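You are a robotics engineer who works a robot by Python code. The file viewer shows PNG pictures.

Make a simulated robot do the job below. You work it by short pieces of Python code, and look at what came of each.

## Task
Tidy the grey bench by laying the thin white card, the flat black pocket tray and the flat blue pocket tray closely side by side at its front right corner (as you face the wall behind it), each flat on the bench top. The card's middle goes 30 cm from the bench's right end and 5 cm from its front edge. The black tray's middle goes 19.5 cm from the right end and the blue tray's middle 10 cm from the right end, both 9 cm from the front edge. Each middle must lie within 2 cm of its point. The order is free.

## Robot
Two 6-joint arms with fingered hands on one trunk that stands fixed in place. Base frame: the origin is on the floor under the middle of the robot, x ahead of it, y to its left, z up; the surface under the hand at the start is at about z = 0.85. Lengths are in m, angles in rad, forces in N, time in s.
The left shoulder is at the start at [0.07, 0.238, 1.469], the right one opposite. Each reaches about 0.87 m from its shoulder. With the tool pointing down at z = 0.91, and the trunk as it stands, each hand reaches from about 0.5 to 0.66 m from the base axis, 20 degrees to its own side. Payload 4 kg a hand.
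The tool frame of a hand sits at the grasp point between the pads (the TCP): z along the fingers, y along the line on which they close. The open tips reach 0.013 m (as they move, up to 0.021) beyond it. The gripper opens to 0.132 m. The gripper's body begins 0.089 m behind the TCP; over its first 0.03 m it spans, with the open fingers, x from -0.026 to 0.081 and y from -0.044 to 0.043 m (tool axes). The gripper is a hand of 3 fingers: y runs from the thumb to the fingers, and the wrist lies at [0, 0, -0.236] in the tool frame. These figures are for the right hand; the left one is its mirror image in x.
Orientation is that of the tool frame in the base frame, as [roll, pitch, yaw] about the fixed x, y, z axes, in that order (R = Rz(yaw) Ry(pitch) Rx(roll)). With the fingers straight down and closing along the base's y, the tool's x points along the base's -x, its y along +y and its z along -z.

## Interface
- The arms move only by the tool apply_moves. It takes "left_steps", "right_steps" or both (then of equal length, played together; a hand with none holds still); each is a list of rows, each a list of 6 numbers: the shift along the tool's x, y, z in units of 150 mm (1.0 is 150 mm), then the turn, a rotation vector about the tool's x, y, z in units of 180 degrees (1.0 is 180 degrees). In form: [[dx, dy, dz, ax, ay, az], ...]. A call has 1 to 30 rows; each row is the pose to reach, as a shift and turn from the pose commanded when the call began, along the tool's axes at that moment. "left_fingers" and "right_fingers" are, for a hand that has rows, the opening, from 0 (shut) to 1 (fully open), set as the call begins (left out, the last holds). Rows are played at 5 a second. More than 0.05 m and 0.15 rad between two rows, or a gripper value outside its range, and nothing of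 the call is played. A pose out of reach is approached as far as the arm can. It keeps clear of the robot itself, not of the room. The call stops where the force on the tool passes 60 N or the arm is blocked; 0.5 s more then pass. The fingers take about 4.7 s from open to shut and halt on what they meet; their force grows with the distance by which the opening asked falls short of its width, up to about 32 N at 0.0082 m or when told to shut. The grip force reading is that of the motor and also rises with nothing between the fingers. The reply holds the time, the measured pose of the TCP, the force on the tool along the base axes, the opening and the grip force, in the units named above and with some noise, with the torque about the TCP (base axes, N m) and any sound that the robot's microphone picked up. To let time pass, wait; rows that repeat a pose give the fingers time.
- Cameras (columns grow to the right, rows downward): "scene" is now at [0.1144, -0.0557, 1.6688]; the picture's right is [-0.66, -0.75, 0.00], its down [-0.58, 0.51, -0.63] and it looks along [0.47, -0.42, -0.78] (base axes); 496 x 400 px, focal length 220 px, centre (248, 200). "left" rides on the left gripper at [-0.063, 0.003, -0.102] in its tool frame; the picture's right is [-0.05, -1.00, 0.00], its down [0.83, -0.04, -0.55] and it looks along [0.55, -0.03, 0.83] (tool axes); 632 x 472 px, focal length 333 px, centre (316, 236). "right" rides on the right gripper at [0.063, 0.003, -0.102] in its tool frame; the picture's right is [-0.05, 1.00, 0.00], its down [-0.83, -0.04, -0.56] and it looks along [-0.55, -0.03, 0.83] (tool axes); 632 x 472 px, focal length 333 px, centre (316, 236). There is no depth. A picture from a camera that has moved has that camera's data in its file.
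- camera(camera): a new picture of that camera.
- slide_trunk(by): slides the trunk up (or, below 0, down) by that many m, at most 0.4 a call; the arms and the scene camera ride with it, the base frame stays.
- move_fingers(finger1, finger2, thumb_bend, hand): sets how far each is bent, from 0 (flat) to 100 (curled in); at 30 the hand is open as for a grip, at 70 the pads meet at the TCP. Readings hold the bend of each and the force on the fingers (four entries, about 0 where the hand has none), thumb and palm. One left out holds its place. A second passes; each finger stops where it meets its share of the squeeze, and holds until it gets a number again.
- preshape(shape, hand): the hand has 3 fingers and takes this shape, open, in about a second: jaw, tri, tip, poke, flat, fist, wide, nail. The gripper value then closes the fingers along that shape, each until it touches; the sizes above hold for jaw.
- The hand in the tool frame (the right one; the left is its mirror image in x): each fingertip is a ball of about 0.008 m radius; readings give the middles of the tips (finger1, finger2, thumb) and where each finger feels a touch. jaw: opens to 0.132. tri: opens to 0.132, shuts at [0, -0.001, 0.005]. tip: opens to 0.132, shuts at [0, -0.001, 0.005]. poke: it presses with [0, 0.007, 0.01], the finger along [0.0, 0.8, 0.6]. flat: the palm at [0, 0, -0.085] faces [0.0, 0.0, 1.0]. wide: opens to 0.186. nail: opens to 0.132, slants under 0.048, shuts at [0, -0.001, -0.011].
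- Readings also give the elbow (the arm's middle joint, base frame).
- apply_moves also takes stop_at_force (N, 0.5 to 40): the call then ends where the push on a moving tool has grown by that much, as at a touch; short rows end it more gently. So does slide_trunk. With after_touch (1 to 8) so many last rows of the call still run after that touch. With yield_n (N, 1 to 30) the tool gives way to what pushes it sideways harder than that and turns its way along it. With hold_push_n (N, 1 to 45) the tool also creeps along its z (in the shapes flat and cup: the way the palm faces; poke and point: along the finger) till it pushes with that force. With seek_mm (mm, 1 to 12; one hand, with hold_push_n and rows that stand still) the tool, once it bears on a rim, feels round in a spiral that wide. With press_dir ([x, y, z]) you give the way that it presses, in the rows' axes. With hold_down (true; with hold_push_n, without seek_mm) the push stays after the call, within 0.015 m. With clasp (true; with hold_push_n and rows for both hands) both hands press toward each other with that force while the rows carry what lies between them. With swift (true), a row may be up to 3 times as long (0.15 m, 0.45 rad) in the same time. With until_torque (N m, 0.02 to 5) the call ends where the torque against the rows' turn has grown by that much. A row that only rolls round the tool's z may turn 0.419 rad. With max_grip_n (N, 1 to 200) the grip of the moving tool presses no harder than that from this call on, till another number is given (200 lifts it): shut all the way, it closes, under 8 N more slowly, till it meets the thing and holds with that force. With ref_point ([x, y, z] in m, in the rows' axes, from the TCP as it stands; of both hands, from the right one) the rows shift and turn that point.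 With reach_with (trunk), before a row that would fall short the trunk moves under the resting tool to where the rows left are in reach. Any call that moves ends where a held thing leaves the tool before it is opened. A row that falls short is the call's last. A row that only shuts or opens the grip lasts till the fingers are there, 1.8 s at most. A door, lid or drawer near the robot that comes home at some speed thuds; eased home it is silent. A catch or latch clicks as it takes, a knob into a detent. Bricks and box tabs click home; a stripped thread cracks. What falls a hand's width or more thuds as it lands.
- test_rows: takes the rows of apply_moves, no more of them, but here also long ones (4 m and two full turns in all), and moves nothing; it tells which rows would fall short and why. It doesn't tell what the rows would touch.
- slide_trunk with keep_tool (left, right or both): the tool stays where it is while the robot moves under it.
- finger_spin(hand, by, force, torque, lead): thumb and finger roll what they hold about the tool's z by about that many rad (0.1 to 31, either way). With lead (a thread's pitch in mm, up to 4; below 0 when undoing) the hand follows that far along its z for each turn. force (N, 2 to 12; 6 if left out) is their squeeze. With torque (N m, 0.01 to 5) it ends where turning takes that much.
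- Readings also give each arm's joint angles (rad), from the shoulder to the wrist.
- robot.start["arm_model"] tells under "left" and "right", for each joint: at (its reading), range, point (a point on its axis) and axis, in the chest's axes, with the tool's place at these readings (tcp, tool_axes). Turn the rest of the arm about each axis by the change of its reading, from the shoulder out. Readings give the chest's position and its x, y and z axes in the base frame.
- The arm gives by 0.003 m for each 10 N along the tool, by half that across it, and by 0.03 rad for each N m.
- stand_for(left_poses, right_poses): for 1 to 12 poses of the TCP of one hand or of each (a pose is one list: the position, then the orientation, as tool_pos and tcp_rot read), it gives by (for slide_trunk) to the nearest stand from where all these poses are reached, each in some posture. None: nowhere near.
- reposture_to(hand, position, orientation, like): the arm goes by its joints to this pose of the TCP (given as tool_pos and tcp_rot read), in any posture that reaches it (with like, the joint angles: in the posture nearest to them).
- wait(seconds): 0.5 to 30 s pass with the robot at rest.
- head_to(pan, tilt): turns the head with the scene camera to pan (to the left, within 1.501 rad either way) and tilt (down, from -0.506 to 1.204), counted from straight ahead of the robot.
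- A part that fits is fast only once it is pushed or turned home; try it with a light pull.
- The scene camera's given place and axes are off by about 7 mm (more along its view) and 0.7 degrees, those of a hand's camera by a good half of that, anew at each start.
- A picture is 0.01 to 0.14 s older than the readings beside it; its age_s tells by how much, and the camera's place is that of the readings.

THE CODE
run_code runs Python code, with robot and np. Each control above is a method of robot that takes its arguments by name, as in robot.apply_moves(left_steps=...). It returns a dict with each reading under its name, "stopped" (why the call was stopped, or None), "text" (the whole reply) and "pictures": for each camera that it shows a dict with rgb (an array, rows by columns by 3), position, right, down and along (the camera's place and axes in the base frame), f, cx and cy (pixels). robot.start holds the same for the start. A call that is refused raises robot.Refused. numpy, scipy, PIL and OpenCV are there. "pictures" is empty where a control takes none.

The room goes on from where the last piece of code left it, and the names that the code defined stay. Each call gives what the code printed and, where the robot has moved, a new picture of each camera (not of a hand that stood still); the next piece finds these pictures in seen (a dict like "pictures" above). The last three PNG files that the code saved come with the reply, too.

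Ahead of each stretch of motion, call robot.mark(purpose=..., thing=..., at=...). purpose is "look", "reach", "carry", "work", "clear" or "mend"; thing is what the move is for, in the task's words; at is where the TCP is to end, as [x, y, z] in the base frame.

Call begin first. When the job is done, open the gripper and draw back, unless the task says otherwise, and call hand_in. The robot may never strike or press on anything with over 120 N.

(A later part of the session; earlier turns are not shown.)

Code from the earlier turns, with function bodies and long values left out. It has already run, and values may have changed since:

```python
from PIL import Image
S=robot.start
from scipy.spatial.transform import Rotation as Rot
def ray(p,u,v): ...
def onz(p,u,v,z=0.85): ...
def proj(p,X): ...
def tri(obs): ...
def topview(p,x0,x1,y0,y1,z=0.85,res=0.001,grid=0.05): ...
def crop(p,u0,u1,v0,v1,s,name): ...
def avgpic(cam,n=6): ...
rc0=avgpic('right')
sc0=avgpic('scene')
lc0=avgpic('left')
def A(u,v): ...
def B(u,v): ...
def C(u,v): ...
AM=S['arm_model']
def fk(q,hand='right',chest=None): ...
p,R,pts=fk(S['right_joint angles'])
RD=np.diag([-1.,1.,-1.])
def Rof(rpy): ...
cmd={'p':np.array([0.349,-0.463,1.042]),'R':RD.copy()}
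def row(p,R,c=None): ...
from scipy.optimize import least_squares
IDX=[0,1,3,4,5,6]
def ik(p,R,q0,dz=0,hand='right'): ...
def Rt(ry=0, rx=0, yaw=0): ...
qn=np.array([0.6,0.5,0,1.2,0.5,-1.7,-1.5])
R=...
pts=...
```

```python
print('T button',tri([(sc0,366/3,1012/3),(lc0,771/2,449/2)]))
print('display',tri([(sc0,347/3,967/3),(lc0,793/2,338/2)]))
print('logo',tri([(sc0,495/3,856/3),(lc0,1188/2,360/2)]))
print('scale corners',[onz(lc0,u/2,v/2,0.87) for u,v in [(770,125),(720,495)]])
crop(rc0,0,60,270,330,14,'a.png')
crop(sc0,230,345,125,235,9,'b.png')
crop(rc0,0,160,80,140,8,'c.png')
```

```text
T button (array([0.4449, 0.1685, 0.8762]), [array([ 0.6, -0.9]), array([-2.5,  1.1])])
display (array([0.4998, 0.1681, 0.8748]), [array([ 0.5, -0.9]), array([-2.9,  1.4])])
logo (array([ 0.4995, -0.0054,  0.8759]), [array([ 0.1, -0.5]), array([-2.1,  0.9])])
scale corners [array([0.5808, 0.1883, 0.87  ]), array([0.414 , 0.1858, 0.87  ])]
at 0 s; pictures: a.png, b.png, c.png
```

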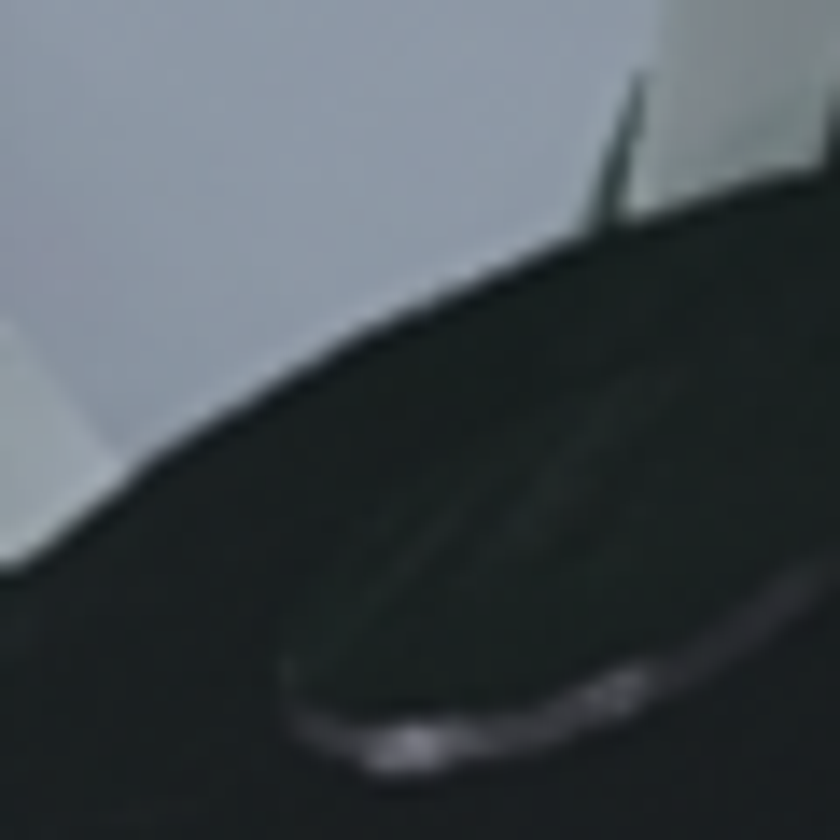

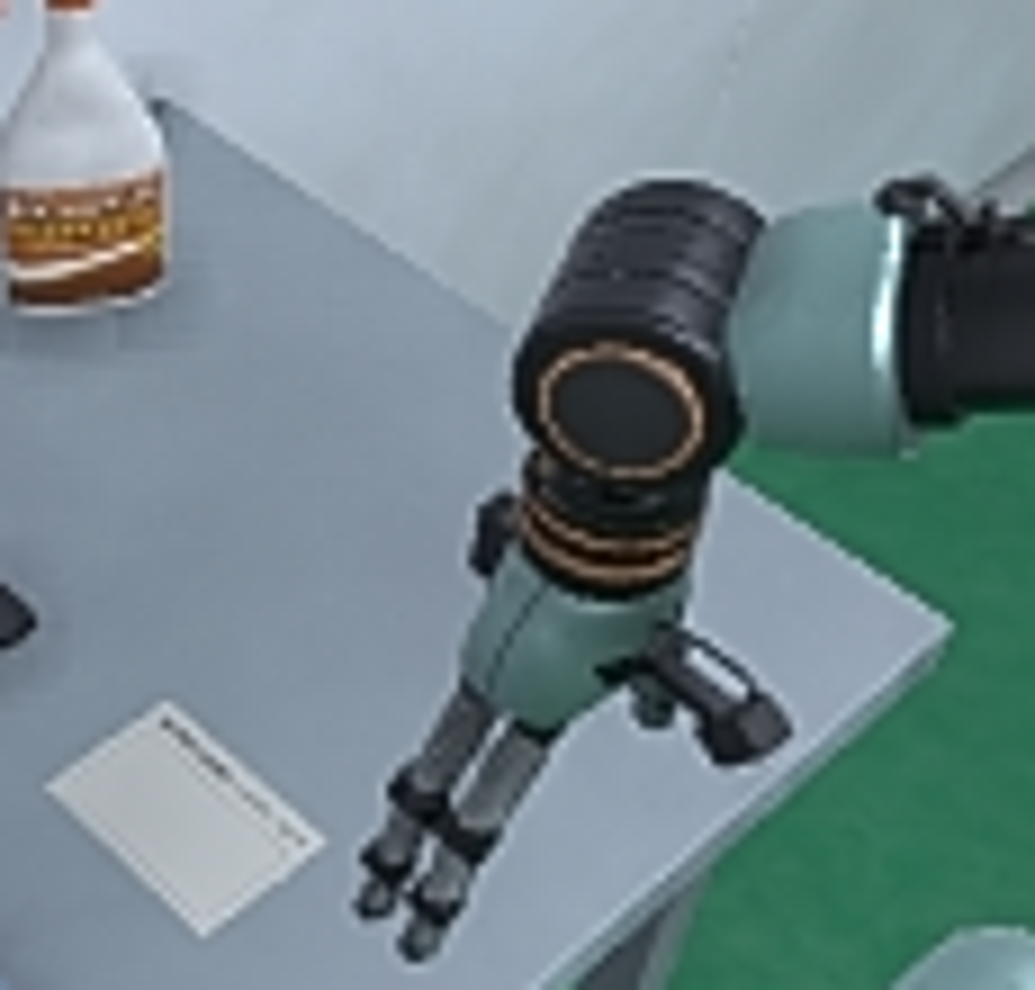

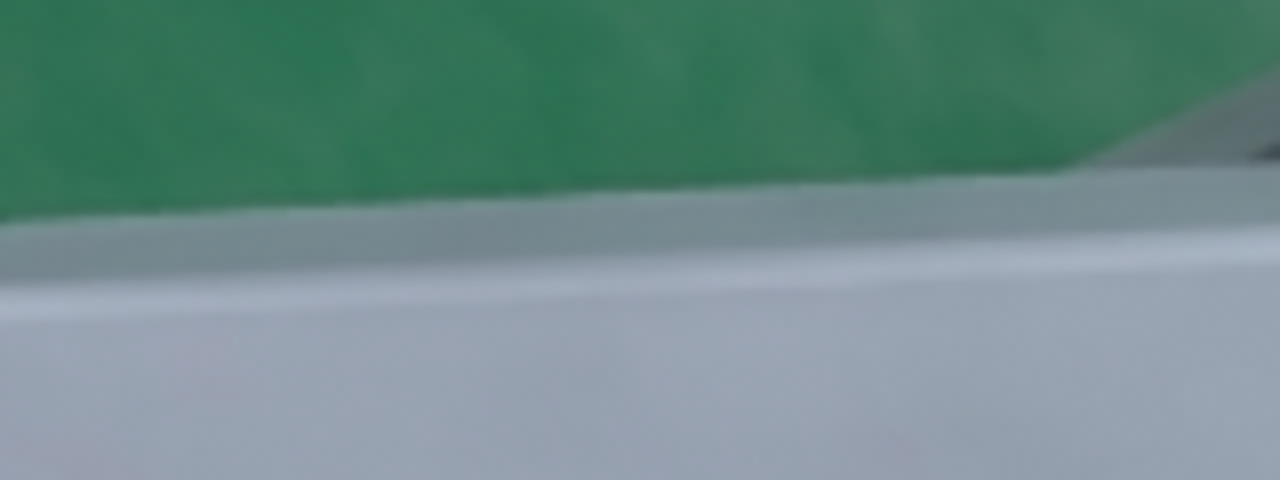

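```python
print('right edge hand cam',onz(rc0,0,270+312/14),onz(rc0,118/14,270+460/14))
print('right edge scene',[onz(sc0,230+u/9,125+v/9) for u,v in [(956,626),(730,473),(510,328),(165,100)]])
print('front',onz(rc0,0,80+290/8),onz(rc0,160,80+230/8))
def pinchR(th,f1,theta,dzt=0.0,yaw=0.0):
    # line thumb->finger1 along +y (thumb dzt higher), hand leaned by theta about it
    d=np.array(f1)-np.array(th);L=np.linalg.norm(d);d=d/L
    z=np.array([0,0,1.]);z=z-d*(z@d);z/=np.linalg.norm(z)
    Mt=np.c_[np.cross(d,z),d,z]
    e=np.array([0,np.sqrt(L*L-dzt*dzt),-dzt])/L
    zz=np.array([np.sin(np.radians(theta)),0,-np.cos(np.radians(theta))]);zz=zz-e*(zz@e);zz/=np.linalg.norm(zz)
    return Rot.from_euler('z',yaw,degrees=True).as_matrix()@np.c_[np.cross(e,zz),e,zz]@Mt.T
for dz in (-0.12,-0.15,-0.18):
  print(dz)
  for th in (25,30):
    Rb=pinchR([0,-0.051,0.011],[0.012,0.05,0.012],th); Rk=pinchR([0,-0.033,0.011],[0.012,0.032,0.012],th,0.002)
    for nm,P,R in [('blue',[0.545,-0.268,0.86],Rb),('blue mid',[0.55,-0.64,0.86],Rb),('blue t',[0.425,-0.745,0.86],Rb),('black',[0.704,-0.414,0.861],Rk),('black t',[0.381,-0.632,0.861],Rk)]:
        q,e,pts=ik(np.array(P)-R@[0.006,0,0.0115],R,qn,dz);print(' ',th,nm,np.round(q,2),round(e,4),'elbow',np.round(pts[3],3))
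```

```text
right edge hand cam [ 0.542  -0.8484  0.85  ] [ 0.5595 -0.8481  0.85  ]
right edge scene [array([ 0.3498, -0.8413,  0.85  ]), array([ 0.5046, -0.8423,  0.85  ]), array([ 0.6746, -0.8406,  0.85  ]), array([ 0.9947, -0.838 ,  0.85  ])]
front [ 0.3447 -0.7318  0.85  ] [ 0.3456 -0.5936  0.85  ]
-0.12
  25 blue [ 0.1   0.11  0.    1.72  0.12 -1.39 -1.44] 0.0 elbow [ 0.133 -0.273  1.036]
  25 blue mid [ 0.48  0.78  0.    0.73  0.96 -1.05 -2.11] 0.0 elbow [ 0.201 -0.463  1.161]
  25 blue t [ 0.3   1.    0.    0.54  1.39 -1.03 -2.47] 0.0 elbow [ 0.15  -0.507  1.193]
  25 black [ 0.77  0.3   0.    0.67  0.32 -1.04 -1.67] 0.0 elbow [ 0.304 -0.333  1.151]
  25 black t [-0.89  1.57  0.    1.43  2.04 -0.28 -1.88] 0.0017 elbow [ 0.088 -0.558  1.326]
  30 blue [ 0.04  0.12  0.    1.77  0.12 -1.28 -1.43] 0.0 elbow [ 0.113 -0.275  1.032]
  30 blue mid [ 0.37  0.81  0.    0.81  1.08 -0.96 -2.12] 0.0 elbow [ 0.177 -0.47   1.155]
  30 blue t [ 0.18  1.02  0.    0.6   1.58 -0.95 -2.52] 0.0 elbow [ 0.129 -0.511  1.191]
  30 black [ 0.66  0.32  0.    0.81  0.37 -0.99 -1.66] 0.0 elbow [ 0.281 -0.337  1.129]
  30 black t [-0.95  1.57  0.    1.43  2.52 -0.17 -2.36] 0.0056 elbow [ 0.087 -0.558  1.325]
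-0.15
  25 blue [ 0.12  0.12  0.    1.8   0.13 -1.48 -1.43] 0.0 elbow [ 0.139 -0.276  1.007]
  25 blue mid [ 0.43  0.83  0.    0.86  0.98 -1.12 -2.03] 0.0 elbow [ 0.187 -0.474  1.136]
  25 blue t [ 0.17  1.08  0.    0.71  1.47 -1.04 -2.35] 0.0 elbow [ 0.125 -0.52   1.176]
  25 black [ 0.74  0.32  0.    0.81  0.32 -1.15 -1.63] 0.0 elbow [ 0.298 -0.337  1.116]
  25 black t [-0.82  1.57  0.    1.41  2.02 -0.37 -1.88] 0.0227 elbow [ 0.09  -0.558  1.298]
  30 blue [ 0.06  0.13  0.    1.84  0.13 -1.38 -1.42] 0.0 elbow [ 0.118 -0.278  1.004]
  30 blue mid [ 0.32  0.87  0.    0.93  1.1  -1.01 -2.03] 0.0 elbow [ 0.164 -0.481  1.132]
  30 blue t [ 0.04  1.11  0.    0.76  1.66 -0.93 -2.41] 0.0 elbow [ 0.106 -0.524  1.179]
  30 black [ 0.65  0.33  0.    0.93  0.36 -1.09 -1.62] 0.0 elbow [ 0.277 -0.342  1.096]
  30 black t [-0.89  1.57  0.    1.4   2.39 -0.25 -2.23] 0.0281 elbow [ 0.088 -0.558  1.296]
-0.18
  25 blue [ 0.15  0.13  0.    1.86  0.14 -1.57 -1.41] 0.0 elbow [ 0.148 -0.279  0.98 ]
  25 blue mid [ 0.4   0.88  0.    0.95  1.   -1.17 -1.96] 0.0 elbow [ 0.178 -0.484  1.113]
  25 blue t [ 0.07  1.17  0.    0.83  1.55 -1.04 -2.27] 0.0 elbow [ 0.108 -0.532  1.165]
  25 black [ 0.74  0.33  0.    0.91  0.32 -1.24 -1.61] 0.0 elbow [ 0.296 -0.341  1.085]
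  25 black t [-0.73  1.57  0.    1.38  1.99 -0.49 -1.86] 0.0417 elbow [ 0.092 -0.558  1.27 ]
  30 blue [ 0.08  0.14  0.    1.91  0.14 -1.47 -1.41] 0.0 elbow [ 0.126 -0.282  0.975]
  30 blue mid [ 0.29  0.92  0.    1.03  1.12 -1.05 -1.95] 0.0 elbow [ 0.155 -0.492  1.113]
  30 blue t [-0.08  1.21  0.    0.87  1.76 -0.91 -2.33] 0.0 elbow [ 0.091 -0.537  1.174]
  30 black [ 0.65  0.35  0.    1.02  0.37 -1.18 -1.59] 0.0 elbow [ 0.275 -0.347  1.067]
  30 black t [-0.81  1.57  0.    1.36  2.29 -0.36 -2.15] 0.0489 elbow [ 0.09  -0.558  1.268]
at 0 s; pictures: none, as the robot has not moved
```

```python
from scipy.spatial.transform import Slerp
from scipy.interpolate import PchipInterpolator
def show(r):
    print('stopped:',r['stopped'])
    for k in ['time_s','right_tool_pos','right_tcp_rot','right_contact_force','right_moment','right_gripper_width','right_grip_force','right_bend','right_finger forces','right_fingertips','right_joint angles','left_tool_pos','left_contact_force','chest position']:
        print(' ',k,r.get(k))
    ex=[k for k in r if k not in S]
    for k in ex: print('  +',k,r[k])
def sync(r,rot=False):
    cmd['p']=np.array(r['right_tool_pos'],float)
    if rot: cmd['R']=Rof(r['right_tcp_rot'])
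def ease(n,a=0.3):
    t=(np.arange(n)+0.5)/n
    v=np.minimum(1,np.minimum(t,1-t)/a); return np.cumsum(v)/v.sum()
def path(wps,n):
    P=np.array([cmd['p']]+[w[0] for w in wps],float);Rs=Rot.from_matrix([cmd['R']]+[w[1] for w in wps])
    d=np.linalg.norm(np.diff(P,axis=0),axis=1)+0.05*(Rs[1:]*Rs[:-1].inv()).magnitude()+1e-6
    s=np.r_[0,np.cumsum(d)];s/=s[-1]
    u=np.clip(ease(n),0,1)
    return list(zip(PchipInterpolator(s,P)(u),Slerp(s,Rs)(u).as_matrix()))
def play(poses,**kw):
    r=robot.apply_moves(right_steps=[row(p,R) for p,R in poses],**kw)
    cmd['p'],cmd['R']=np.array(poses[-1][0]),np.array(poses[-1][1])
    if r['stopped'] or 'hold_push_n' in kw: sync(r)
    return r
def tips(r):
    return np.array(r['right_tool_pos'])+np.array(r['right_fingertips'])@Rof(r['right_tcp_rot']).T
robot.mark(purpose='reach',thing='thin white card',at=[0.534,-0.450,0.871])
r=play(path([([0.534,-0.450,1.02],RD)],12),right_fingers=0.34);show(r)
pic1=r['pictures']
r=robot.slide_trunk(by=-0.12);show(r);cmd['p'][2]-=0.12
print(tips(r))
```

```text
stopped: None
  time_s 3.5
  right_tool_pos [0.5312, -0.4503, 1.0208]
  right_tcp_rot [3.14, -0.002, 3.139]
  right_contact_force [1.1, 0.4, -0.9]
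  right_moment [0.03, -0.04, 0.0]
  right_gripper_width 0.0457
  right_grip_force 0.0
  right_bend [57.0, 57.0, 56.0]
  right_finger forces [0.0, 0.0, 0.1, 0.0, 0.1, 0.0]
  right_fingertips [[0.0116, 0.03, 0.0053], [-0.0123, 0.0299, 0.0054], [0.0003, -0.031, 0.0037]]
  right_joint angles [0.449, 0.501, 0.0, 1.272, 0.457, -1.752, -1.714]
  left_tool_pos [0.5443, 0.2369, 1.0414]
  left_contact_force [0.5, 0.3, 0.2]
  chest position [0.005, -0.001, 1.4685]
  + right joints allow a turn about the tool's z of [4.712, -1.222]
stopped: None
  time_s 5.6
  right_tool_pos [0.5318, -0.4493, 0.9028]
  right_tcp_rot [3.14, -0.002, 3.139]
  right_contact_force [0.4, 0.7, 0.0]
  right_moment [-0.02, 0.02, 0.03]
  right_gripper_width 0.0457
  right_grip_force 0.0
  right_bend [57.0, 57.0, 56.0]
  right_finger forces [0.0, 0.0, 0.1, 0.1, 0.0, 0.0]
  right_fingertips [[0.0116, 0.03, 0.0053], [-0.0123, 0.0299, 0.0054], [0.0003, -0.031, 0.0037]]
  right_joint angles [0.449, 0.501, 0.0, 1.274, 0.457, -1.754, -1.712]
  left_tool_pos [0.5441, 0.2374, 0.922]
  left_contact_force [-0.2, 0.0, -0.1]
  chest position [0.0035, -0.0019, 1.3474]
[[ 0.5203 -0.4193  0.8976]
 [ 0.5442 -0.4194  0.8974]
 [ 0.5314 -0.4803  0.8991]]
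at 6 s; pictures: scene, right, left
```

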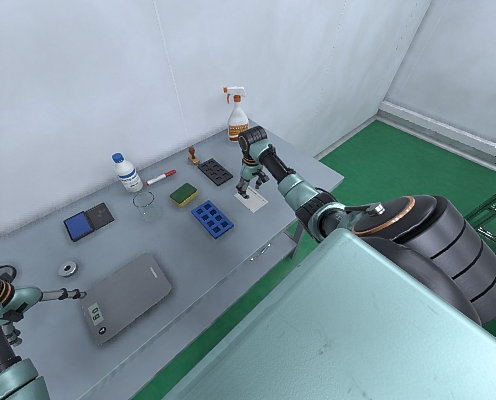

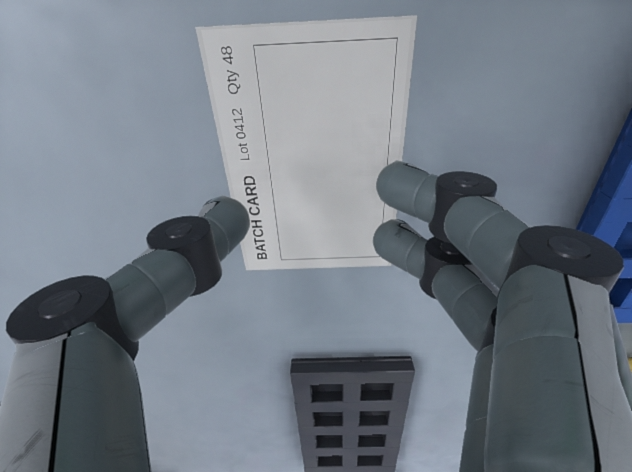

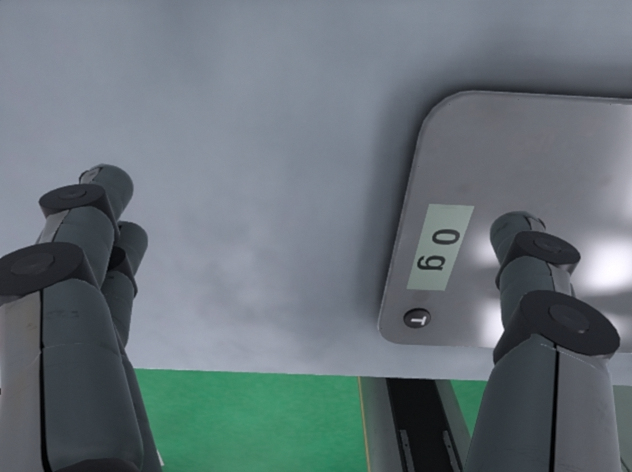

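```python
pic2=dict(seen);rc2=pic2['right'];rc1=pic1['right']
for a,b in [((196,27),(292.5,230)),((417,15),(374,227)),((246.5,270),(300.5,312))]:
    print(tri([(rc2,*a),(rc0,*b)]),onz(rc2,*a))
for a,b in [((291.5,358.5),A(128,126)),((412,355.5),A(688,114))]:
    print(tri([(rc2,*a),(rc0,*b)]),onz(rc2,*a))
Image.fromarray(rc1['rgb']).resize((1264,944),Image.BICUBIC).save('a.png')
Image.fromarray(topview(pic2['scene'],0.2,0.9,-1.0,0.1)).save('b.png')
Image.fromarray(topview(rc1,0.2,0.9,-1.0,0.1)).save('c.png')
```

```text
Traceback (most recent call last):
  File "code10", line 2, in <module>
    pic2=dict(seen);rc2=pic2['right'];rc1=pic1['right']
                                          ~~~~^^^^^^^^^
KeyError: 'right'
at 6 s; pictures: none, as the robot has not moved
```

```python
pic2=dict(seen);rc2=pic2['right']
for a,b in [((196,27),(292.5,230)),((417,15),(374,227)),((246.5,270),(300.5,312))]:
    print(tri([(rc2,*a),(rc0,*b)]),onz(rc2,*a))
for a,b in [((291.5,358.5),A(128,126)),((412,355.5),A(688,114))]:
    print(tri([(rc2,*a),(rc0,*b)]),onz(rc2,*a))
Image.fromarray(topview(pic2['scene'],0.2,0.9,-1.0,0.1)).save('b.png')
Image.fromarray(topview(rc2,0.4,0.9,-0.65,-0.2,res=0.0005)).save('c.png')
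```

```text
(array([ 0.4702, -0.4921,  0.8536]), [array([-0.8,  0.3]), array([ 0.2, -0.1])]) [ 0.4701 -0.4929  0.85  ]
(array([ 0.4707, -0.4082,  0.8543]), [array([-0.6, -0.1]), array([0.2, 0. ])]) [ 0.4707 -0.4069  0.85  ]
(array([ 0.591 , -0.4932,  0.8526]), [array([-0.4,  0.5]), array([ 0.2, -0.3])]) [ 0.5928 -0.4937  0.85  ]
(array([ 0.6714, -0.4739,  0.8546]), [array([-0. ,  0.1]), array([-0. , -0.1])]) [ 0.6777 -0.4748  0.85  ]
(array([ 0.6655, -0.3906,  0.8602]), [array([-0. ,  0.4]), array([-0. , -0.2])]) [ 0.679  -0.3867  0.85  ]
at 6 s; pictures: b.png, c.png
```

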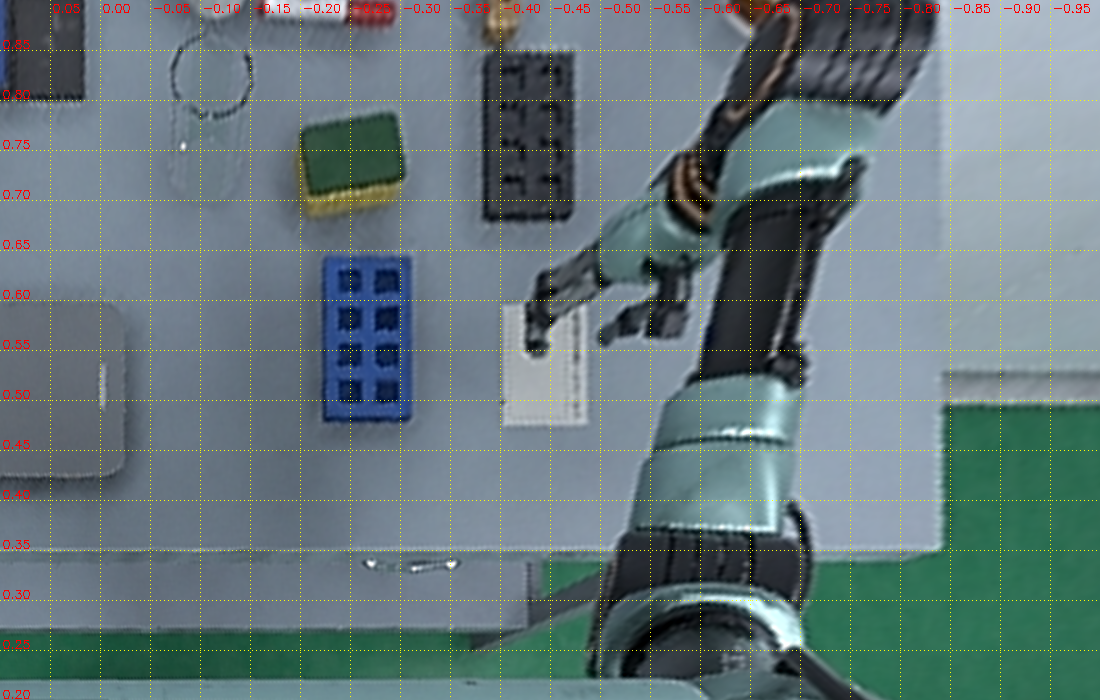

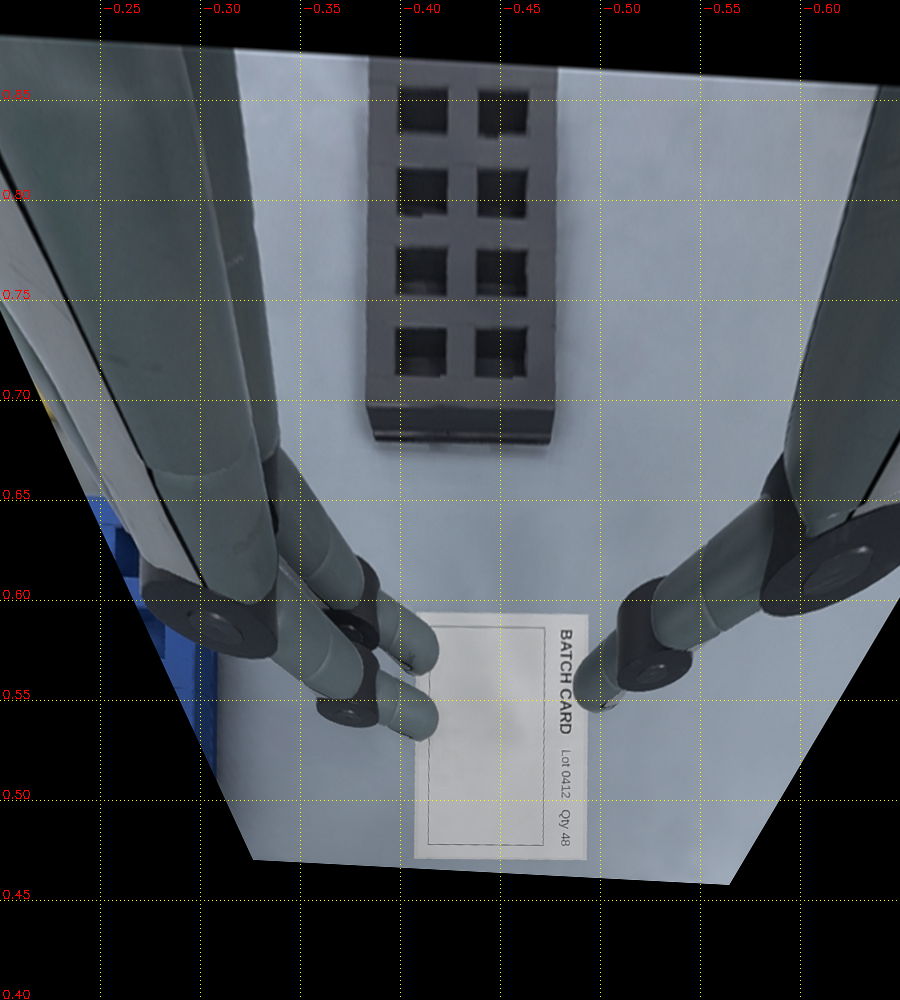

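```python
sync(r)
Rc=Rt(0,-1.4)
r=play(path([([0.5318,-0.4497,0.860],Rc)],11),stop_at_force=2.5);show(r);print(tips(r))
```

```text
stopped: stopped in row 10 (right hand): the force on the tool changed by as much as was asked; the commanded pose now lies on the row's line, as far along as the tool got
  time_s 8.1
  right_tool_pos [0.5313, -0.4499, 0.8628]
  right_tcp_rot [3.123, 0.001, -3.141]
  right_contact_force [-0.2, 0.6, 0.7]
  right_moment [-0.02, -0.01, 0.01]
  right_gripper_width 0.0457
  right_grip_force 0.0
  right_bend [57.0, 57.0, 56.0]
  right_finger forces [0.0, 0.0, 0.0, 0.0, 0.9, 0.0]
  right_fingertips [[0.0116, 0.03, 0.0053], [-0.0123, 0.0299, 0.0054], [0.0003, -0.031, 0.0037]]
  right_joint angles [0.443, 0.476, 0.0, 1.168, 0.449, -1.653, -1.751]
  left_tool_pos [0.5441, 0.238, 0.9214]
  left_contact_force [-1.0, -0.1, -0.5]
  chest position [0.0036, -0.0018, 1.3473]
  + right_touch [None, None, [0.0001, -0.0345, 0.013]]
  + right joints allow a turn about the tool's z of [4.712, -1.222]
  + stopped in row 10 (right hand) the force on the tool changed by as much as was asked; the commanded pose now lies on the row's line, as far along as the tool got
[[ 0.5197 -0.4198  0.858 ]
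 [ 0.5436 -0.4199  0.858 ]
 [ 0.531  -0.4808  0.8585]]
at 8 s; pictures: scene, right
```

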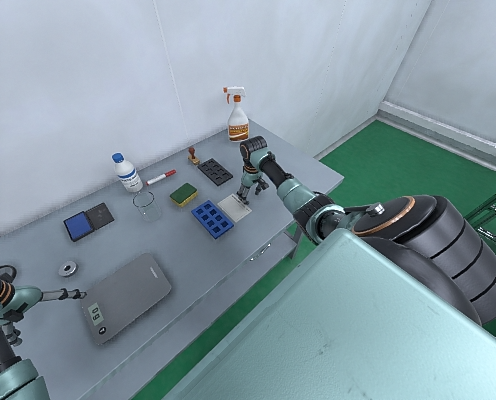

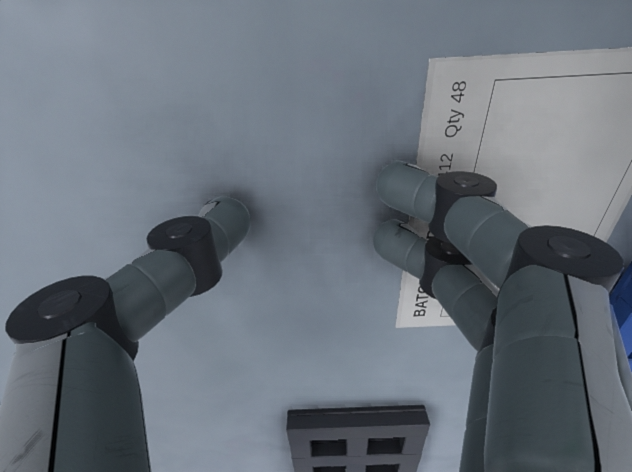

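```python
pic3=dict(seen);rc3=pic3['right']
print(r['text'])
print([onz(rc3,*a) for a in [(429,58),(396,327),(631,47),(592,236),(631,162)]])
p=robot.camera(camera='right')['pictures']['right']; s3=robot.camera(camera='scene')['pictures']['scene']
Image.fromarray(topview(s3,0.2,0.9,-1.0,0.1)).save('b.png')
Image.fromarray(topview(p,0.4,0.9,-0.65,-0.2,res=0.0005)).save('c.png')
```

```text
time_s: 8.1
left_tool_pos: [0.5441, 0.238, 0.9214]
left_tcp_rot: [3.141, -0.001, 3.142]
left_contact_force: [-1.0, -0.1, -0.5]
left_moment: [-0.02, 0.0, -0.01]
left_gripper_width: 0.1319
left_grip_force: 0.2
left_shape: jaw
left_bend: [30.0, 30.0, 30.0]
left_finger forces: [0.0, 0.0, 0.1, 0.0, 0.0, 0.0]
left_fingertips: [[-0.0117, 0.0736, 0.005], [0.0123, 0.0741, 0.0053], [0.0006, -0.0754, 0.0035]]
left_joint angles: [0.452, 0.0, 0.0, 1.489, -0.002, -1.939, 1.571]
left_elbow: [0.2371, 0.2375, 1.076]
right_tool_pos: [0.5313, -0.4499, 0.8628]
right_tcp_rot: [3.123, 0.001, -3.141]
right_contact_force: [-0.2, 0.6, 0.7]
right_moment: [-0.02, -0.01, 0.01]
right_gripper_width: 0.0457
right_grip_force: 0.0
right_shape: jaw
right_bend: [57.0, 57.0, 56.0]
right_finger forces: [0.0, 0.0, 0.0, 0.0, 0.9, 0.0]
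right_fingertips: [[0.0116, 0.03, 0.0053], [-0.0123, 0.0299, 0.0054], [0.0003, -0.031, 0.0037]]
right_touch: [-, -, [0.0001, -0.0345, 0.013]]
right_joint angles: [0.443, 0.476, 0.0, 1.168, 0.449, -1.653, -1.751]
right_elbow: [0.2207, -0.3831, 1.1051]
right joints allow a turn about the tool's z of: [4.712, -1.222]
trunk travel left (down, up): [-0.794, 0.146]
chest position: [0.0036, -0.0018, 1.3473]
chest axes: [[1.0, 0.0, -0.0027], [0.0, 1.0, 0.0007], [0.0027, -0.0007, 1.0]]
head pan, tilt: [-0.724, 0.888]
stopped in row 10 (right hand): the force on the tool changed by as much as was asked; the commanded pose now lies on the row's line, as far along as the tool got
[array([ 0.4831, -0.4118,  0.85  ]), array([ 0.6075, -0.4121,  0.85  ]), array([ 0.4835, -0.3488,  0.85  ]), array([ 0.5557, -0.3318,  0.85  ]), array([ 0.5222, -0.3308,  0.85  ])]
at 8 s; pictures: b.png, c.png
```

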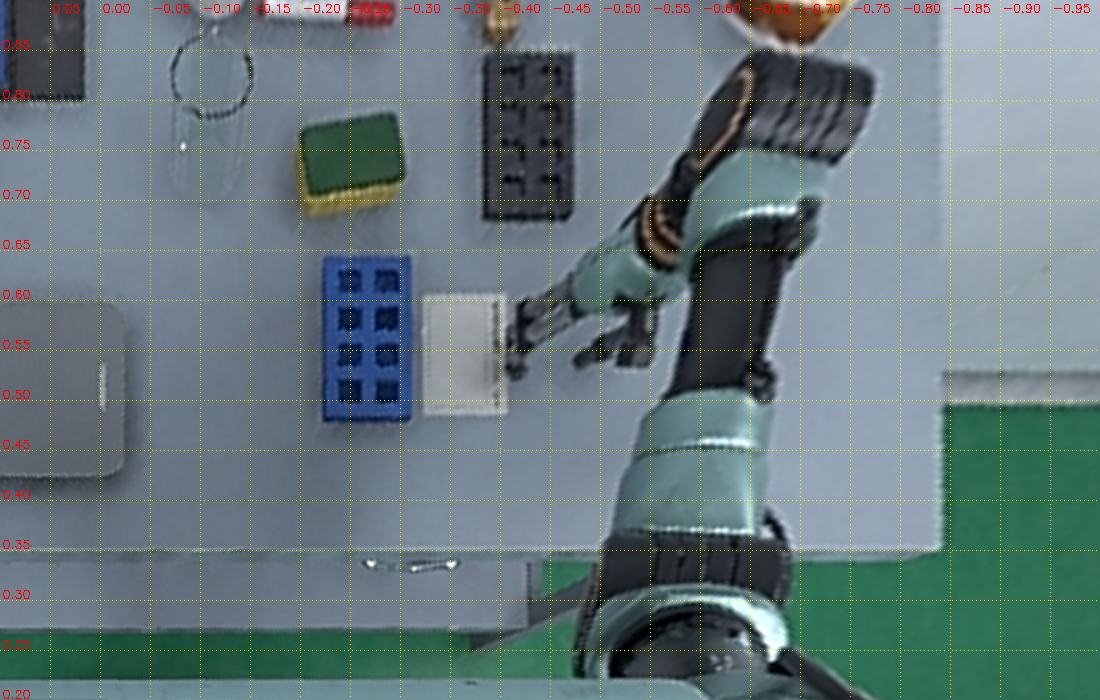

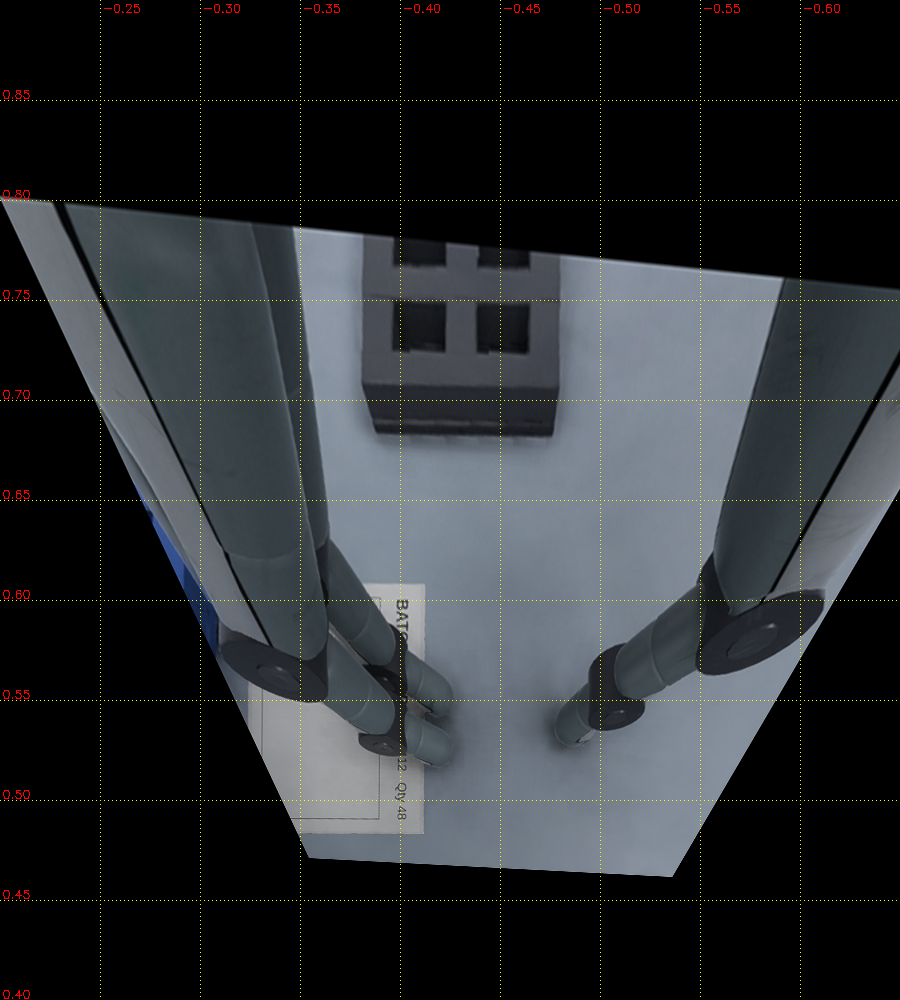

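```python
cmd['R']=Rt(0,-1.3); Rc=Rt(0,-1.0)
robot.mark(purpose='mend',thing='thin white card',at=[0.544,-0.371,0.863])
r=play(path([([0.533,-0.440,0.879],Rc),([0.541,-0.39,0.882],Rc),([0.544,-0.371,0.873],Rc)],7));show(r);print(tips(r))
```

```text
stopped: None
  time_s 9.8
  right_tool_pos [0.5426, -0.3712, 0.875]
  right_tcp_rot [3.122, 0.001, -3.141]
  right_contact_force [-0.9, 0.8, 0.3]
  right_moment [-0.01, -0.03, -0.02]
  right_gripper_width 0.0459
  right_grip_force 0.0
  right_bend [57.0, 57.0, 56.0]
  right_finger forces [0.0, 0.1, 0.0, 0.0, 0.1, 0.0]
  right_fingertips [[0.0116, 0.03, 0.0053], [-0.0123, 0.0299, 0.0054], [0.0003, -0.031, 0.0037]]
  right_joint angles [0.442, 0.325, 0.0, 1.29, 0.318, -1.744, -1.656]
  left_tool_pos [0.5441, 0.2382, 0.9213]
  left_contact_force [-0.8, 0.8, -0.1]
  chest position [0.0039, -0.0014, 1.3473]
  + right joints allow a turn about the tool's z of [4.538, -1.222]
[[ 0.531  -0.3411  0.8703]
 [ 0.5549 -0.3412  0.8702]
 [ 0.5423 -0.4021  0.8707]]
at 10 s; pictures: scene, right
```

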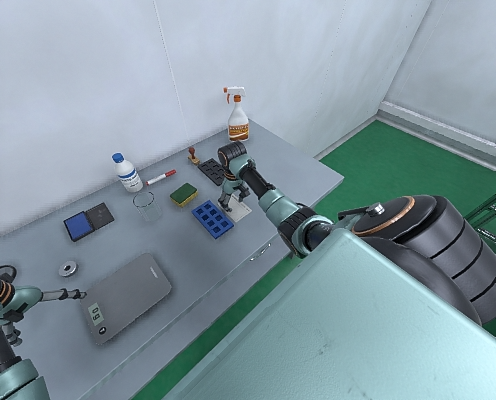

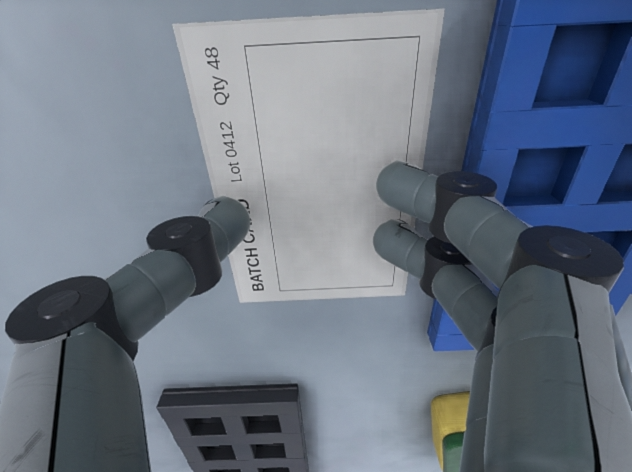

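```python
pic4=dict(seen);rc4=pic4['right']
cc=np.array([onz(rc4,*a) for a in [(173,24),(444,9),(239.5,302.5),(405,295)]]);print(cc,cc.mean(0))
robot.mark(purpose='reach',thing='thin white card',at=[0.544,-0.370,0.863])
r=play(path([([0.544,-0.370,0.858],Rc)],6),stop_at_force=3);show(r);print(tips(r))
```

```text
[[ 0.4823 -0.4138  0.85  ]
 [ 0.4828 -0.3276  0.85  ]
 [ 0.6055 -0.4146  0.85  ]
 [ 0.6064 -0.328   0.85  ]] [ 0.5443 -0.371   0.85  ]
stopped: stopped in row 6 (right hand): the force on the tool changed by as much as was asked; the commanded pose now lies on the row's line, as far along as the tool got
  time_s 11.6
  right_tool_pos [0.5446, -0.3704, 0.8643]
  right_tcp_rot [3.123, 0.001, -3.141]
  right_contact_force [0.6, 0.8, 1.7]
  right_moment [-0.04, 0.0, 0.0]
  right_gripper_width 0.0459
  right_grip_force 0.1
  right_bend [57.0, 57.0, 56.0]
  right_finger forces [0.0, 0.0, 0.1, 0.1, 1.5, 0.0]
  right_fingertips [[0.0116, 0.03, 0.0053], [-0.0123, 0.0299, 0.0054], [0.0003, -0.031, 0.0037]]
  right_joint angles [0.442, 0.312, 0.0, 1.262, 0.305, -1.716, -1.663]
  left_tool_pos [0.5441, 0.2384, 0.9213]
  left_contact_force [0.3, -0.3, 0.3]
  chest position [0.0038, -0.0014, 1.3473]
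  + right_touch [None, None, [-0.0002, -0.0346, 0.0144]]
  + right joints allow a turn about the tool's z of [4.538, -1.222]
  + stopped in row 6 (right hand) the force on the tool changed by as much as was asked; the commanded pose now lies on the row's line, as far along as the tool got
[[ 0.533  -0.3403  0.8595]
 [ 0.5569 -0.3404  0.8595]
 [ 0.5443 -0.4013  0.86  ]]
at 12 s; pictures: scene, right
```

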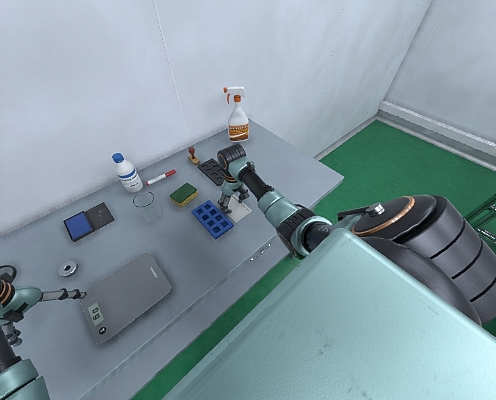

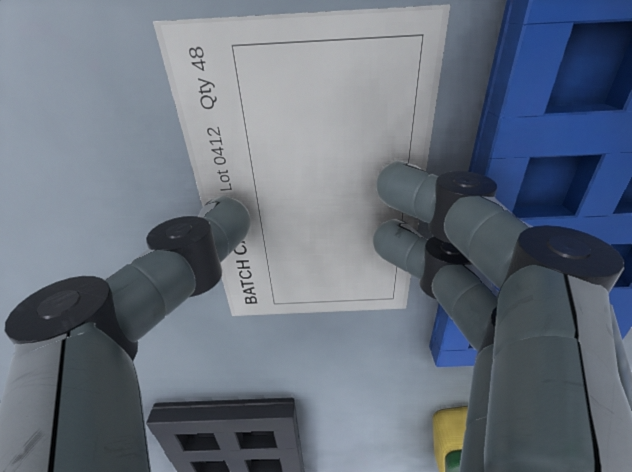

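```python
robot.mark(purpose='carry',thing='thin white card',at=[0.400,-0.546,0.863])
cmd['R']=Rc
ps=path([([0.400,-0.546,cmd['p'][2]],RD)],22)
ps=[(p,RD) for p,_ in ps]
print(robot.test_rows(right_steps=[row(*a) for a in ps])['text'])
r=play(ps,hold_push_n=5);show(r);print(tips(r))
```

```text
every row is in reach
right fingertips at the last pose, as now bent (base frame): [[0.388, -0.516, 0.859], [0.412, -0.516, 0.859], [0.4, -0.577, 0.86]]
stopped: None
  time_s 16.5
  right_tool_pos [0.3992, -0.5455, 0.864]
  right_tcp_rot [3.141, -0.001, -3.138]
  right_contact_force [1.9, 1.7, 5.9]
  right_moment [-0.12, -0.04, 0.05]
  right_gripper_width 0.0429
  right_grip_force 0.0
  right_bend [57.0, 57.0, 57.0]
  right_finger forces [0.0, 0.8, 0.0, 0.0, 4.4, 0.1]
  right_fingertips [[0.0116, 0.03, 0.0053], [-0.0116, 0.0291, 0.0047], [0.0005, -0.0302, 0.0044]]
  right_joint angles [-0.056, 0.932, 0.0, 1.468, 0.939, -1.452, -1.656]
  left_tool_pos [0.5438, 0.2385, 0.9213]
  left_contact_force [0.6, -0.3, 0.1]
  chest position [0.0028, 0.0008, 1.3493]
  + right_touch [None, [-0.0105, 0.0291, 0.0137], [-0.0005, -0.0346, 0.014]]
  + right joints allow a turn about the tool's z of [4.538, -1.222]
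[[ 0.3875 -0.5155  0.8587]
 [ 0.4107 -0.5164  0.8593]
 [ 0.3988 -0.5757  0.8596]]
at 16 s; pictures: scene, right
```

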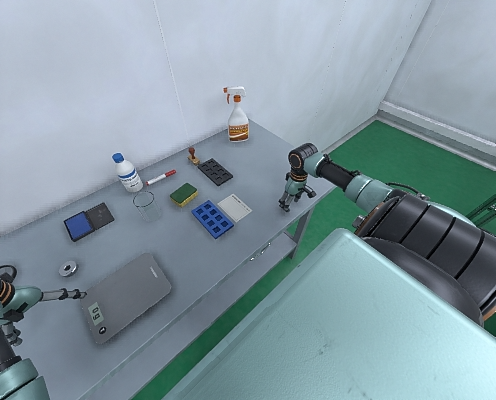

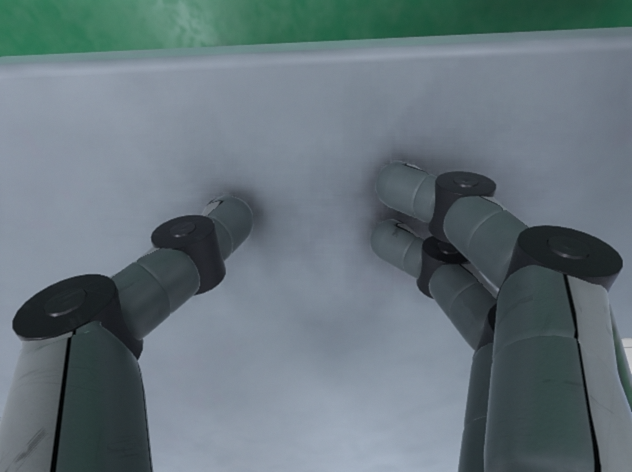

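```python
pic5=dict(seen);rc5=pic5['right']
print('front edge',[onz(rc5,*a,0.8495) for a in [(0,70),(316,52),(631,36)]])
print([robot.camera(camera='scene')['right_contact_force'] for _ in range(6)])
Image.fromarray(topview(pic5['scene'],0.3,0.9,-0.9,-0.1,res=0.0007)).save('b.png')
crop(rc5,140,520,130,310,4,'a.png')
crop(rc5,236,396,10,100,8,'c.png')
```

```text
front edge [array([ 0.347 , -0.6423,  0.8495]), array([ 0.347 , -0.5418,  0.8495]), array([ 0.3474, -0.4465,  0.8495])]
Traceback (most recent call last):
  File "code17", line 4, in <module>
    print([robot.camera(camera='scene')['right_contact_force'] for _ in range(6)])
           ~~~~~~~~~~~~~~~~~~~~~~~~~~~~^^^^^^^^^^^^^^^^^^^^^^^
KeyError: 'right_contact_force'
at 16 s; pictures: none, as the robot has not moved
```

```python
Image.fromarray(topview(pic5['scene'],0.3,0.9,-0.9,-0.1,res=0.0007)).save('b.png')
crop(rc5,140,520,130,310,4,'a.png')
crop(rc5,236,396,10,100,8,'c.png')
```

```text
at 16 s; pictures: b.png, a.png, c.png
```

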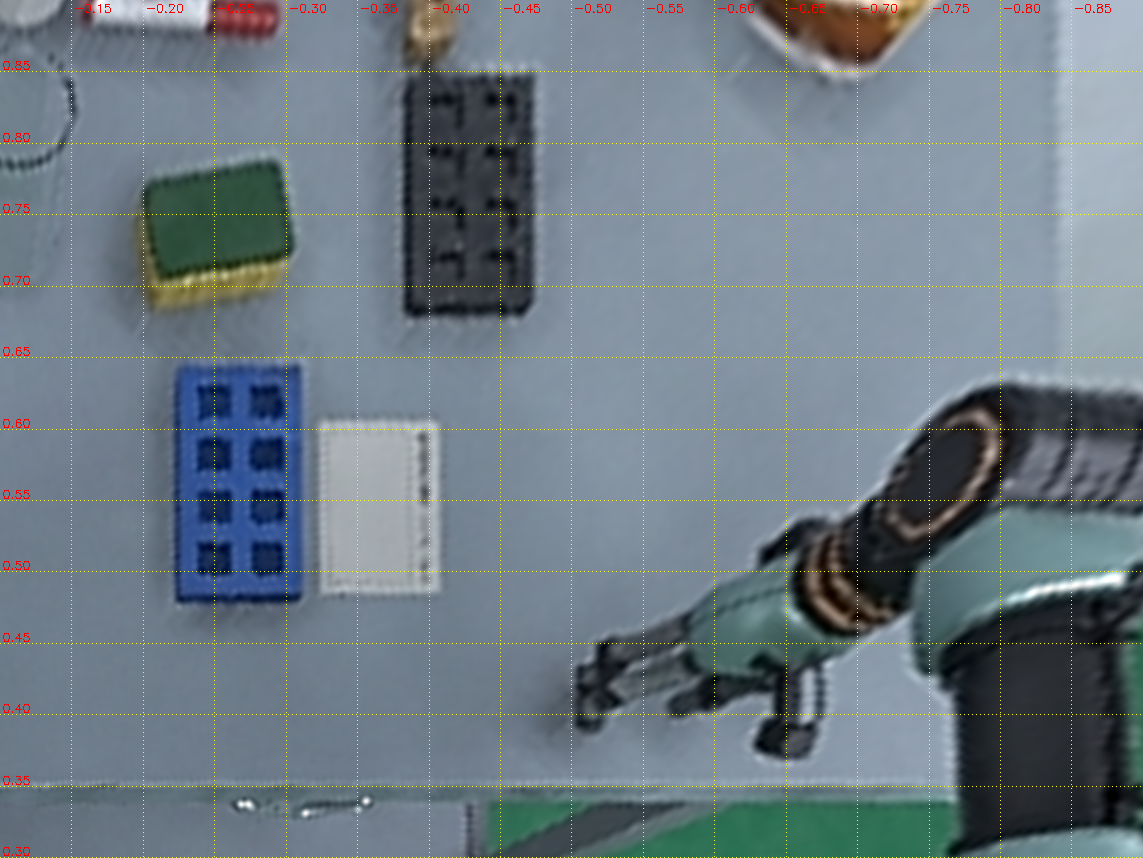

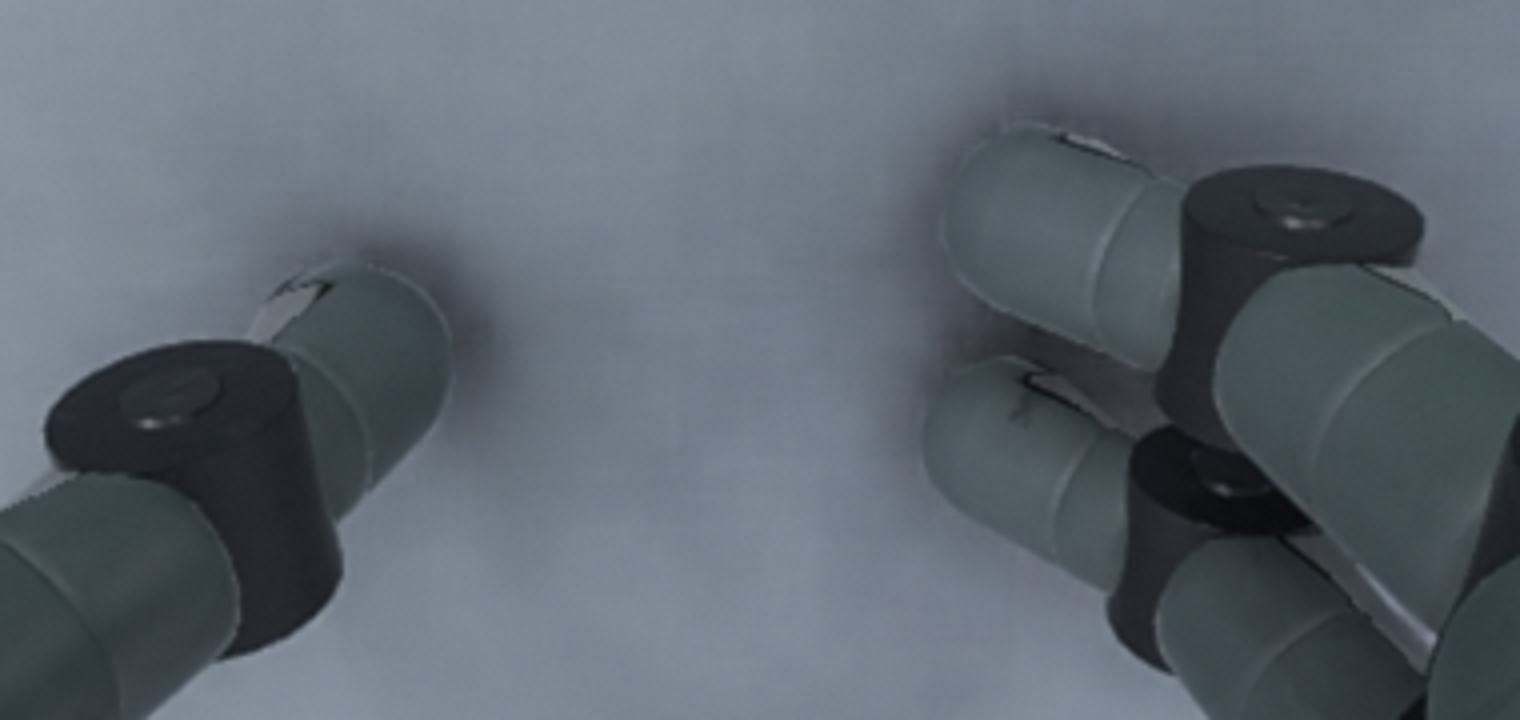

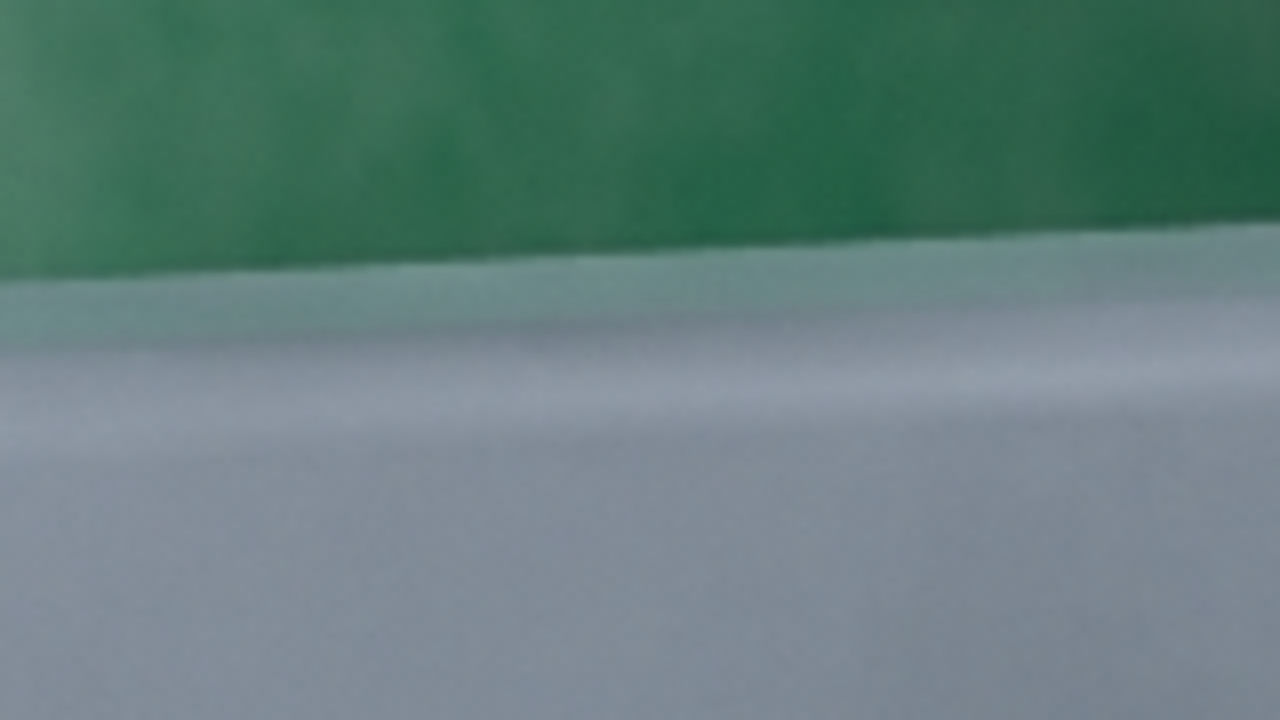

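```python
Rc=Rt(0,3.0)
ft=np.array([0,0.0738,0.0053])
T=np.array([0.544,-0.369,0.8595])-Rc@ft
robot.mark(purpose='mend',thing='thin white card',at=[round(float(v),3) for v in T])
r=play(path([([0.404,-0.542,0.880],RD),([0.47,-0.495,0.895],Rt(0,1.5)),(T+[-0.008,-0.005,0.022],Rc),(T+[0,0,0.009],Rc)],14),right_fingers=1.0);show(r);print(tips(r))
```

```text
stopped: None
  time_s 19.6
  right_tool_pos [0.5444, -0.4434, 0.876]
  right_tcp_rot [-3.088, -0.001, 3.141]
  right_contact_force [-0.3, -0.1, 0.8]
  right_moment [-0.01, 0.02, 0.01]
  right_gripper_width 0.1315
  right_grip_force 0.0
  right_bend [30.0, 29.0, 30.0]
  right_finger forces [0.0, 0.0, 0.0, 0.1, 0.0, 0.1]
  right_fingertips [[0.012, 0.0749, 0.0049], [-0.0122, 0.0748, 0.0048], [0.0001, -0.0752, 0.0034]]
  right_joint angles [0.48, 0.422, 0.0, 1.185, 0.325, -1.684, -1.735]
  left_tool_pos [0.544, 0.2381, 0.9213]
  left_contact_force [0.8, 0.2, 0.0]
  chest position [0.0044, -0.0002, 1.3495]
  + right joints allow a turn about the tool's z of [4.712, -1.222]
[[ 0.5324 -0.3689  0.8671]
 [ 0.5566 -0.369   0.8672]
 [ 0.5443 -0.5187  0.8766]]
at 20 s; pictures: scene, right
```

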